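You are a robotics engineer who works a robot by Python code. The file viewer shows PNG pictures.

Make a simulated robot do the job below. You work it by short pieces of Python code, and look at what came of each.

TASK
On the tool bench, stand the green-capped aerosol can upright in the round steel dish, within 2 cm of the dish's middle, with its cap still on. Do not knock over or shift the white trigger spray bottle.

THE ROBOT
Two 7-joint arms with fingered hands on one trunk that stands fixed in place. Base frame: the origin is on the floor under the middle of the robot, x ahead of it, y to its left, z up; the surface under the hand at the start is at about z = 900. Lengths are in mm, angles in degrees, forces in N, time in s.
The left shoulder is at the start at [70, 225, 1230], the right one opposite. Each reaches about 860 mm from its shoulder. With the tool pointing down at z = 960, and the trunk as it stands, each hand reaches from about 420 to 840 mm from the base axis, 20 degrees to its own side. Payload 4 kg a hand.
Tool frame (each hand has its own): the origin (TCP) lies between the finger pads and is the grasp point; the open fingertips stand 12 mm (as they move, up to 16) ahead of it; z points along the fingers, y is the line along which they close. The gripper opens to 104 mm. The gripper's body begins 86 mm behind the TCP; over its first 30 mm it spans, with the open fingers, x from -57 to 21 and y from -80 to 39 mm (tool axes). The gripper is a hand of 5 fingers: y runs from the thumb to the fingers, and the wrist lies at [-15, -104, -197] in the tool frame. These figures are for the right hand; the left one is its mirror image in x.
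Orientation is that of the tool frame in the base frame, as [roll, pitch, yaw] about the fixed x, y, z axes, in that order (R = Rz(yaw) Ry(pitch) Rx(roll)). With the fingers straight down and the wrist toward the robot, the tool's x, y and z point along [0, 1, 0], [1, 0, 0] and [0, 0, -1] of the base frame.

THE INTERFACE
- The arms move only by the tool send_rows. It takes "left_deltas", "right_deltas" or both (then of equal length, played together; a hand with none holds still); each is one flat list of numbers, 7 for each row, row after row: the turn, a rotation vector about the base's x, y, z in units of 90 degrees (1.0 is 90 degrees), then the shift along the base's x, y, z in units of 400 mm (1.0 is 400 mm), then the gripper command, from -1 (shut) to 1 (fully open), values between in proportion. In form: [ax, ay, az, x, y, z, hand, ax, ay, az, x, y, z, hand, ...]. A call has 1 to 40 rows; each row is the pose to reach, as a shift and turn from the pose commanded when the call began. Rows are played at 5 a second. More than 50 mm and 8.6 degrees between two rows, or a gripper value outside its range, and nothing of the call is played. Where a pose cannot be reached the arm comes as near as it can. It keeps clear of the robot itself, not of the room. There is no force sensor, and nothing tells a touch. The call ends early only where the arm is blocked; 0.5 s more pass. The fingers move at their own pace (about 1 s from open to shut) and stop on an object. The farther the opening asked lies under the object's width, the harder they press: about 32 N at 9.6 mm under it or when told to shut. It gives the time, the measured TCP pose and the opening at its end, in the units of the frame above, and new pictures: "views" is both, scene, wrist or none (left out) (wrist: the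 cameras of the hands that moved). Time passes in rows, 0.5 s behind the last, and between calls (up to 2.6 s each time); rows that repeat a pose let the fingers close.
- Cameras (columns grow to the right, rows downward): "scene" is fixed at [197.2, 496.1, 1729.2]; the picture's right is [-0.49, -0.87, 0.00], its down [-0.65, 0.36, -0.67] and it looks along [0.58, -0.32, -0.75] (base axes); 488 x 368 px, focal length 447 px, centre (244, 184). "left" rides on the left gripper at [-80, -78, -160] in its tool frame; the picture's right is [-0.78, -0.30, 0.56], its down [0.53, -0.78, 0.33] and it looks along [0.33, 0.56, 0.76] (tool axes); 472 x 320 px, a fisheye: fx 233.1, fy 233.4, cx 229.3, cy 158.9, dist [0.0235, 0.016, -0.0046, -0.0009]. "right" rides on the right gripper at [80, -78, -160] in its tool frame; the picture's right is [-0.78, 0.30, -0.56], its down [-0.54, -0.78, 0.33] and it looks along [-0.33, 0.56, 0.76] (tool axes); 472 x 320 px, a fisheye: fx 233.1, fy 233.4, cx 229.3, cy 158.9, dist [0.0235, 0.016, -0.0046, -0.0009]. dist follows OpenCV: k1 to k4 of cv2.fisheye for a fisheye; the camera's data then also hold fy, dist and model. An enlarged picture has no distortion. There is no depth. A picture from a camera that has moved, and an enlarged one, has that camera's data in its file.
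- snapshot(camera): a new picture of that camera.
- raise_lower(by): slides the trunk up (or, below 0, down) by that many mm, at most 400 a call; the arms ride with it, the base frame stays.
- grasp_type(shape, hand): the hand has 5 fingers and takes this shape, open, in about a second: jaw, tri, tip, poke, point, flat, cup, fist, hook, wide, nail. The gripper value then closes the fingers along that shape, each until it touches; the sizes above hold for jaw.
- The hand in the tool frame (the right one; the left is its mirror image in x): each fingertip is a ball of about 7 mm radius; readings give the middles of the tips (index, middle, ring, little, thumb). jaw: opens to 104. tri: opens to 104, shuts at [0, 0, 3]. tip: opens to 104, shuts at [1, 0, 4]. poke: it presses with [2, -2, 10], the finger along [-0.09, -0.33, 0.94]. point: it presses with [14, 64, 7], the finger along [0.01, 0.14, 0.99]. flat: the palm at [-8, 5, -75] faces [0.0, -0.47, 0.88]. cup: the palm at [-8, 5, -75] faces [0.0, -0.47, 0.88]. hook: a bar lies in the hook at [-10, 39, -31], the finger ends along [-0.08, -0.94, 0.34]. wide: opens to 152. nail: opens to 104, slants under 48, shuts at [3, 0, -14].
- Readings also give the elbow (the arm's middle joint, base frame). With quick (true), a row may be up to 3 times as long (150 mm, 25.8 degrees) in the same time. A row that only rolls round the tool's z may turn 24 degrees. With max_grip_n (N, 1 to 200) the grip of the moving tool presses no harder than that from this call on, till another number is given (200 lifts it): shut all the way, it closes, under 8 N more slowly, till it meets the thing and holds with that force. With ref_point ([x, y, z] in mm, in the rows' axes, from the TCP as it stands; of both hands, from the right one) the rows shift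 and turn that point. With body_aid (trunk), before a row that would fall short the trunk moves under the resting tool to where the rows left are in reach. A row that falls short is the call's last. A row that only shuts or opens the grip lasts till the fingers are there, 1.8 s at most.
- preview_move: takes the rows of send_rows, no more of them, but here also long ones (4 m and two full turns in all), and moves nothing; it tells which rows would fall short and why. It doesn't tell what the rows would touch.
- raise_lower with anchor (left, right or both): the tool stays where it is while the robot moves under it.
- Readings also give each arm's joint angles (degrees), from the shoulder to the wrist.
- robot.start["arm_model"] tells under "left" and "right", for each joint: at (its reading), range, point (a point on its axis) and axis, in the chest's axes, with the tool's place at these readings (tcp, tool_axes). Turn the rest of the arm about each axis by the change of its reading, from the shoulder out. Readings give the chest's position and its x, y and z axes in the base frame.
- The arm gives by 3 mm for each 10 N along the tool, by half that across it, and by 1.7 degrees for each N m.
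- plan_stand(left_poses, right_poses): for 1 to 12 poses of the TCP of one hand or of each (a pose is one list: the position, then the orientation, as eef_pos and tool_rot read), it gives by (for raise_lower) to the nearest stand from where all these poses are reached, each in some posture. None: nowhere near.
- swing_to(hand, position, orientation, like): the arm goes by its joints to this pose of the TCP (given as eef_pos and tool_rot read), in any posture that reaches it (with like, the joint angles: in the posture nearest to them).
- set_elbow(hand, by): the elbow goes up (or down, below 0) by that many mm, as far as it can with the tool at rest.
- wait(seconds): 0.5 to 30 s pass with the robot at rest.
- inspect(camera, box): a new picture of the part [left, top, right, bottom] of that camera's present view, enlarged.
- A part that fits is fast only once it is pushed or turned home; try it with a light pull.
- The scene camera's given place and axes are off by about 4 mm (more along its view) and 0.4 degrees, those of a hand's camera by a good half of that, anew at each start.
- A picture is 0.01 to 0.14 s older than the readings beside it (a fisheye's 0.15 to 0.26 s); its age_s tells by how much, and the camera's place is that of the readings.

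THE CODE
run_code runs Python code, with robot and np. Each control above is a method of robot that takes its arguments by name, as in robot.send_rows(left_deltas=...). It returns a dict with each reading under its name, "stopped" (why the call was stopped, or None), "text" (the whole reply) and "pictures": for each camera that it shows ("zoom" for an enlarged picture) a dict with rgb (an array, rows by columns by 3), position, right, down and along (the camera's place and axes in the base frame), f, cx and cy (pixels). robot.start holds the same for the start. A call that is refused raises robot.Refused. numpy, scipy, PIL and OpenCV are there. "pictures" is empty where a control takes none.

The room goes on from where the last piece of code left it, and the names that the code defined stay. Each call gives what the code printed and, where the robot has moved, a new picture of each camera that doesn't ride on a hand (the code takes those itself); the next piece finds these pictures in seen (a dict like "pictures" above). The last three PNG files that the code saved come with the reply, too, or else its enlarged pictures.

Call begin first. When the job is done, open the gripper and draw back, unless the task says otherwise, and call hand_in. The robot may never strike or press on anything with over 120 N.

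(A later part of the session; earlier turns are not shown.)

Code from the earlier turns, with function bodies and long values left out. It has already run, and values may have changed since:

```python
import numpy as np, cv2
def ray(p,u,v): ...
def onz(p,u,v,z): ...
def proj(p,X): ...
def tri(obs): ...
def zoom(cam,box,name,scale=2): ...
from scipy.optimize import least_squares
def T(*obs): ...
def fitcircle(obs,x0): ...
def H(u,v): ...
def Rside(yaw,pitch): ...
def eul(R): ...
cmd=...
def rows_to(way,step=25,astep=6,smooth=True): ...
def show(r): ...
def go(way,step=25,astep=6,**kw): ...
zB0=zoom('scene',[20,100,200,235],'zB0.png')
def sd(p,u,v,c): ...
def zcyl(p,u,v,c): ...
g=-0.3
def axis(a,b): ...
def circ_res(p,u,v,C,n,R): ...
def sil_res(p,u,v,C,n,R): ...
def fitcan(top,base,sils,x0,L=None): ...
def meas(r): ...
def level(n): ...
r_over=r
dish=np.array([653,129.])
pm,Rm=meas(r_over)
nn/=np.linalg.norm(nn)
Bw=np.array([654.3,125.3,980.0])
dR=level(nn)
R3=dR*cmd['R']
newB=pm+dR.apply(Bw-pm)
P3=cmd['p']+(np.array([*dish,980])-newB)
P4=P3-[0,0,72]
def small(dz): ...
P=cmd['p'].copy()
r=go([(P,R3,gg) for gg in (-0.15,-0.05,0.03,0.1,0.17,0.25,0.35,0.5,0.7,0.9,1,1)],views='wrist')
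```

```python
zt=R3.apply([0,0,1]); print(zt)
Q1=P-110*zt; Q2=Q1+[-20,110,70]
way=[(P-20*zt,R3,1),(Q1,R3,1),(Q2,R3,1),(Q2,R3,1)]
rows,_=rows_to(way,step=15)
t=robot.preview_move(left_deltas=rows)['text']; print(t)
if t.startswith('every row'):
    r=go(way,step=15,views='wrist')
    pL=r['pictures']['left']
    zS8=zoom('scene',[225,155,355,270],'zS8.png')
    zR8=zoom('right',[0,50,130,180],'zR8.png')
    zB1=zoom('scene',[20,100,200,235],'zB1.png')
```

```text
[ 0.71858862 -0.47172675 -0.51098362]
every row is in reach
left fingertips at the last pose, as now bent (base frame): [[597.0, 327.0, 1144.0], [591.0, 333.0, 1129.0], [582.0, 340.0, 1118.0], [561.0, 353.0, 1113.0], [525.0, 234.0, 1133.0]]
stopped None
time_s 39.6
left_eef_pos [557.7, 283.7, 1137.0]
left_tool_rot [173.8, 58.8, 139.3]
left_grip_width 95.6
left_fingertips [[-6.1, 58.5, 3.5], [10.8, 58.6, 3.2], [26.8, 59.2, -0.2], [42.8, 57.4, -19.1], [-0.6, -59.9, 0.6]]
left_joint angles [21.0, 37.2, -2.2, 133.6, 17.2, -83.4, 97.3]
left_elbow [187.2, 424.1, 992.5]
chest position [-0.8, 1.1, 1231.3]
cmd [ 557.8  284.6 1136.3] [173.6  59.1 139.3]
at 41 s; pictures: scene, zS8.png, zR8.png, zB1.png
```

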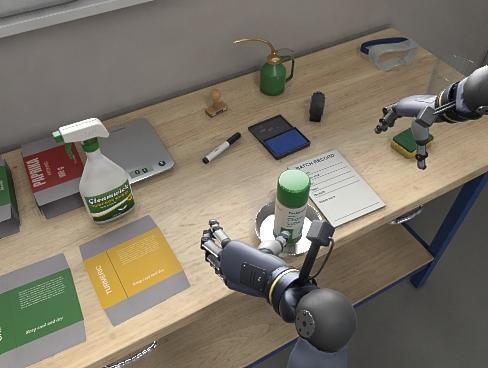

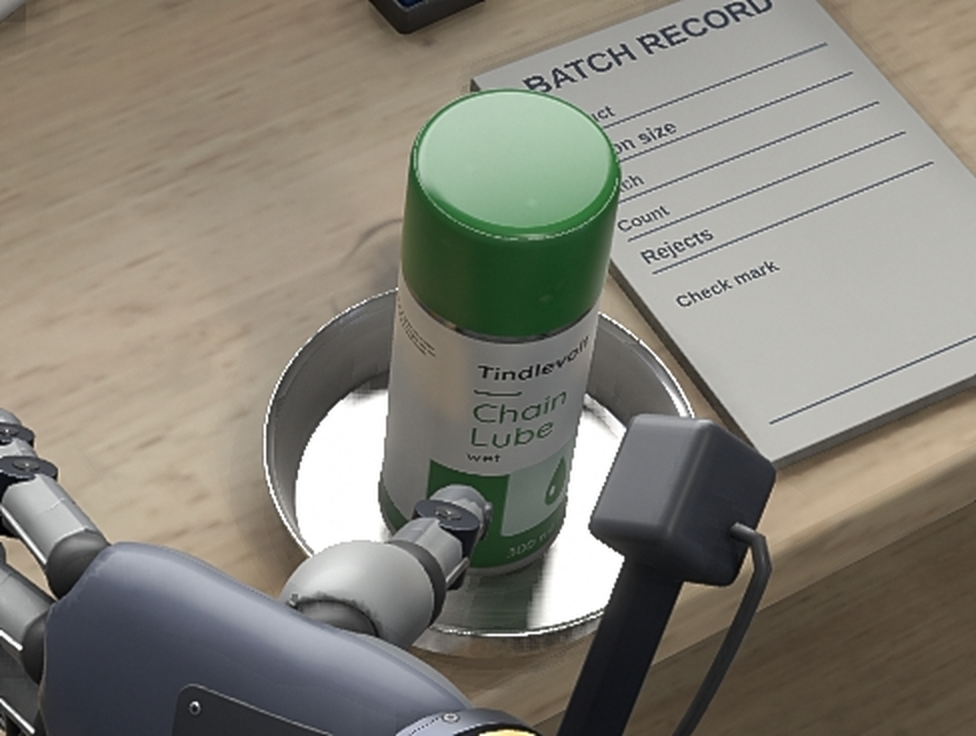

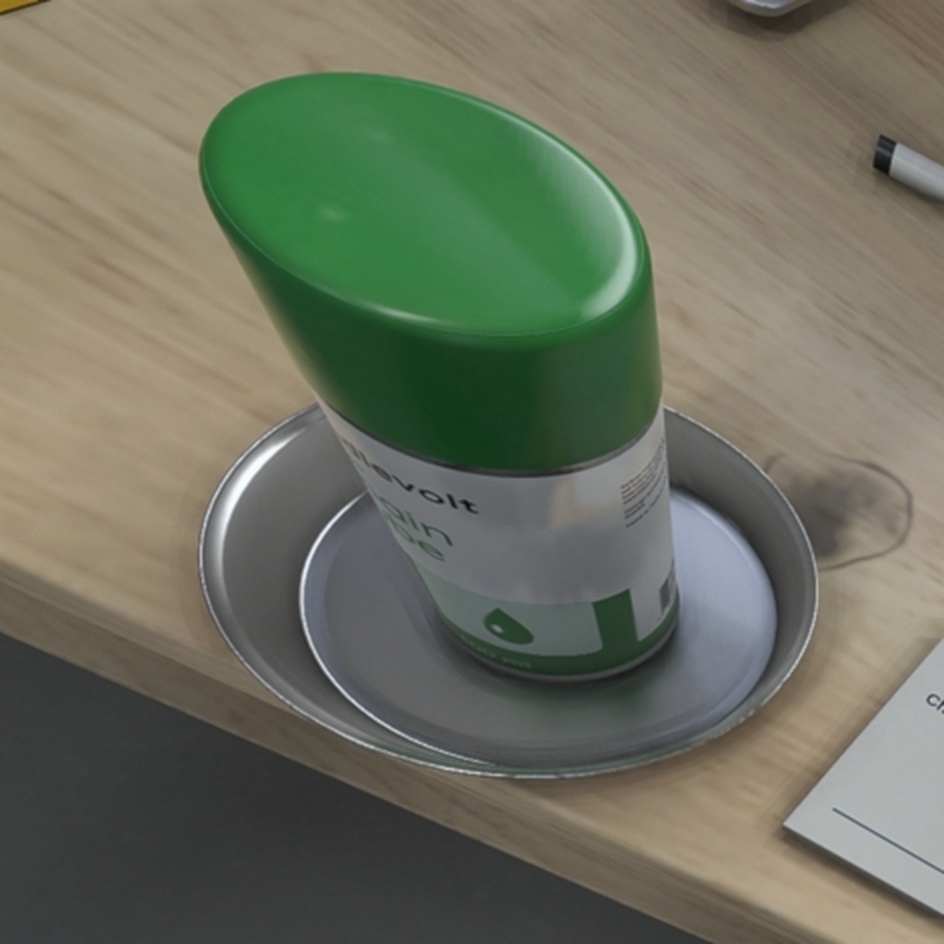

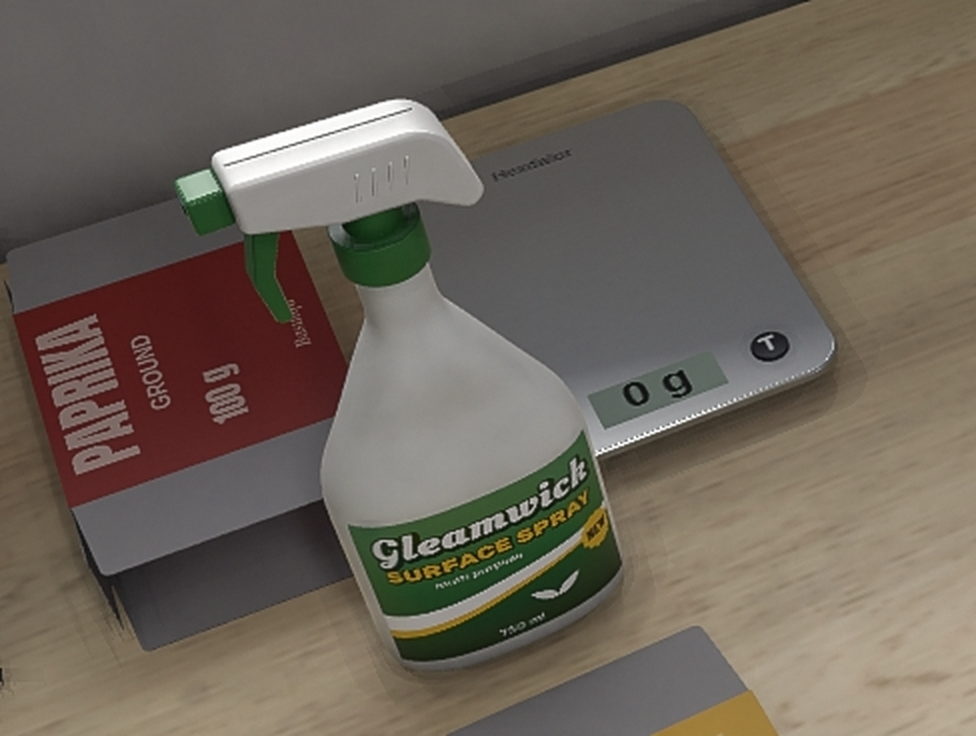

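```python
r=go([(Q2+[-10,130,20],R3,1),(Q2+[-10,130,20],R3,1)],step=20)
x,n=fitcan([(zR8,1,[(201,165),(240,245),(350,312),(500,337),(600,322),(647,265),(590,165),(470,95),(330,72)])],
 [(zR8,1,[(445,630),(490,668),(560,682),(630,672),(677,625)])],
 [(zR8,1,[(225,240),(318,400),(420,582),(655,290),(662,400),(674,550)])],[653,129,905,.01,.01,31.5,172])
for zz_ in (x[2],):
    P_=np.array([onz(zR8,*H(u,v),zz_+1)[:2] for u,v in [(365,493),(315,545),(300,600),(330,680),(420,745),(690,495),(755,555),(777,625),(740,705)]])
    f=least_squares(lambda c:np.hypot(*(P_-c[:2]).T)-c[2],[650,130,63]); print('floor',f.x.round(1),'offset',np.linalg.norm(f.x[:2]-x[:2]).round(1))
    P_=np.array([onz(zR8,*H(u,v),zz_+35)[:2] for u,v in [(315,403),(235,465),(199,560),(250,675),(380,752),(540,778),(700,742),(790,675),(819,590),(770,475),(670,407)]])
    f=least_squares(lambda c:np.hypot(*(P_-c[:2]).T)-c[2],[650,130,74]); print('rim',f.x.round(1),'offset',np.linalg.norm(f.x[:2]-x[:2]).round(1))
a=cv2.cvtColor(zB0['rgb'],cv2.COLOR_RGB2GRAY)[40:340,80:315].astype(np.float32); b=cv2.cvtColor(zB1['rgb'],cv2.COLOR_RGB2GRAY)[40:340,80:315].astype(np.float32)
print('bottle shift px',cv2.phaseCorrelate(a,b))
zS9=zoom('scene',[225,155,355,270],'zS9.png')
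```

```text
stopped None
time_s 44.9
left_eef_pos [549.5, 414.1, 1158.0]
left_tool_rot [173.8, 58.8, 139.3]
left_grip_width 95.6
left_fingertips [[-6.1, 58.5, 3.5], [10.8, 58.6, 3.2], [26.8, 59.2, -0.2], [42.8, 57.4, -19.1], [-0.6, -59.9, 0.6]]
left_joint angles [10.6, 47.3, 21.8, 123.6, 39.5, -72.6, 84.0]
left_elbow [128.3, 469.6, 1020.4]
chest position [-1.0, 1.4, 1231.2]
cmd [ 547.8  414.6 1156.3] [173.6  59.1 139.3]
base [647.2 124.3 916.3] axis [0.002 0.008 1.   ] tilt 0.5 R,L [ 31.7 171.5] rms 0.41
floor [646.6 123.2  61.5] offset 1.3
rim [645.8 121.2  72.1] offset 3.3
bottle shift px ((-0.005297025882697426, -0.0027224876105549356), 0.9944356185595195)
at 47 s; pictures: scene, zS9.png
```

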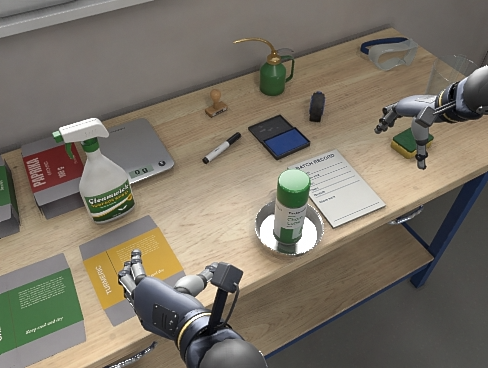

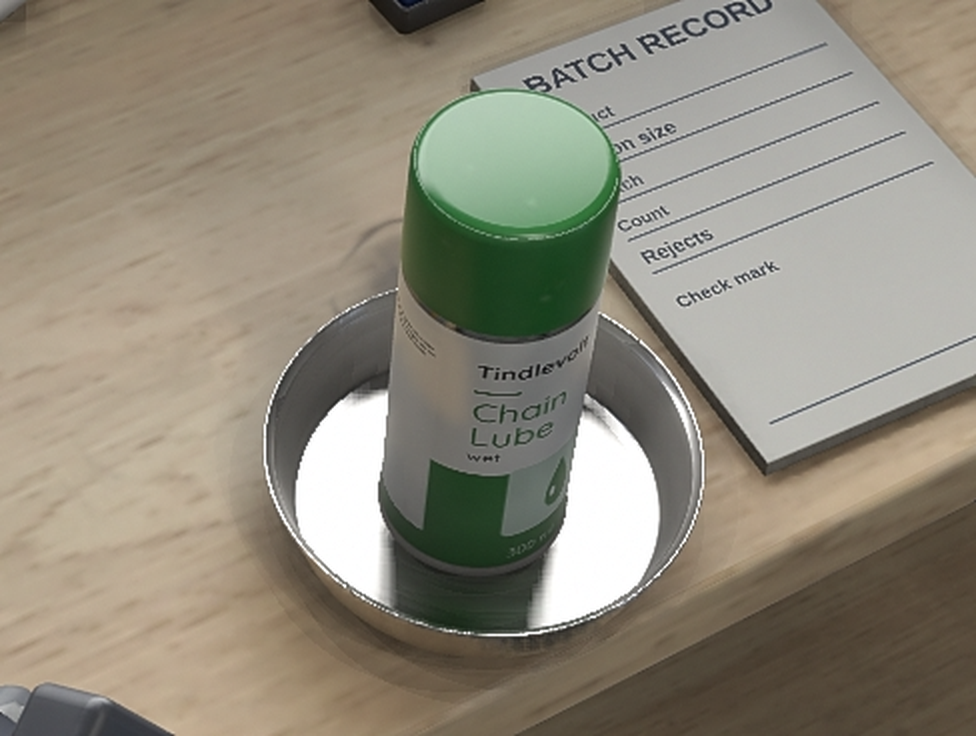

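Request:
hand_in()

```text
Handed in.
```

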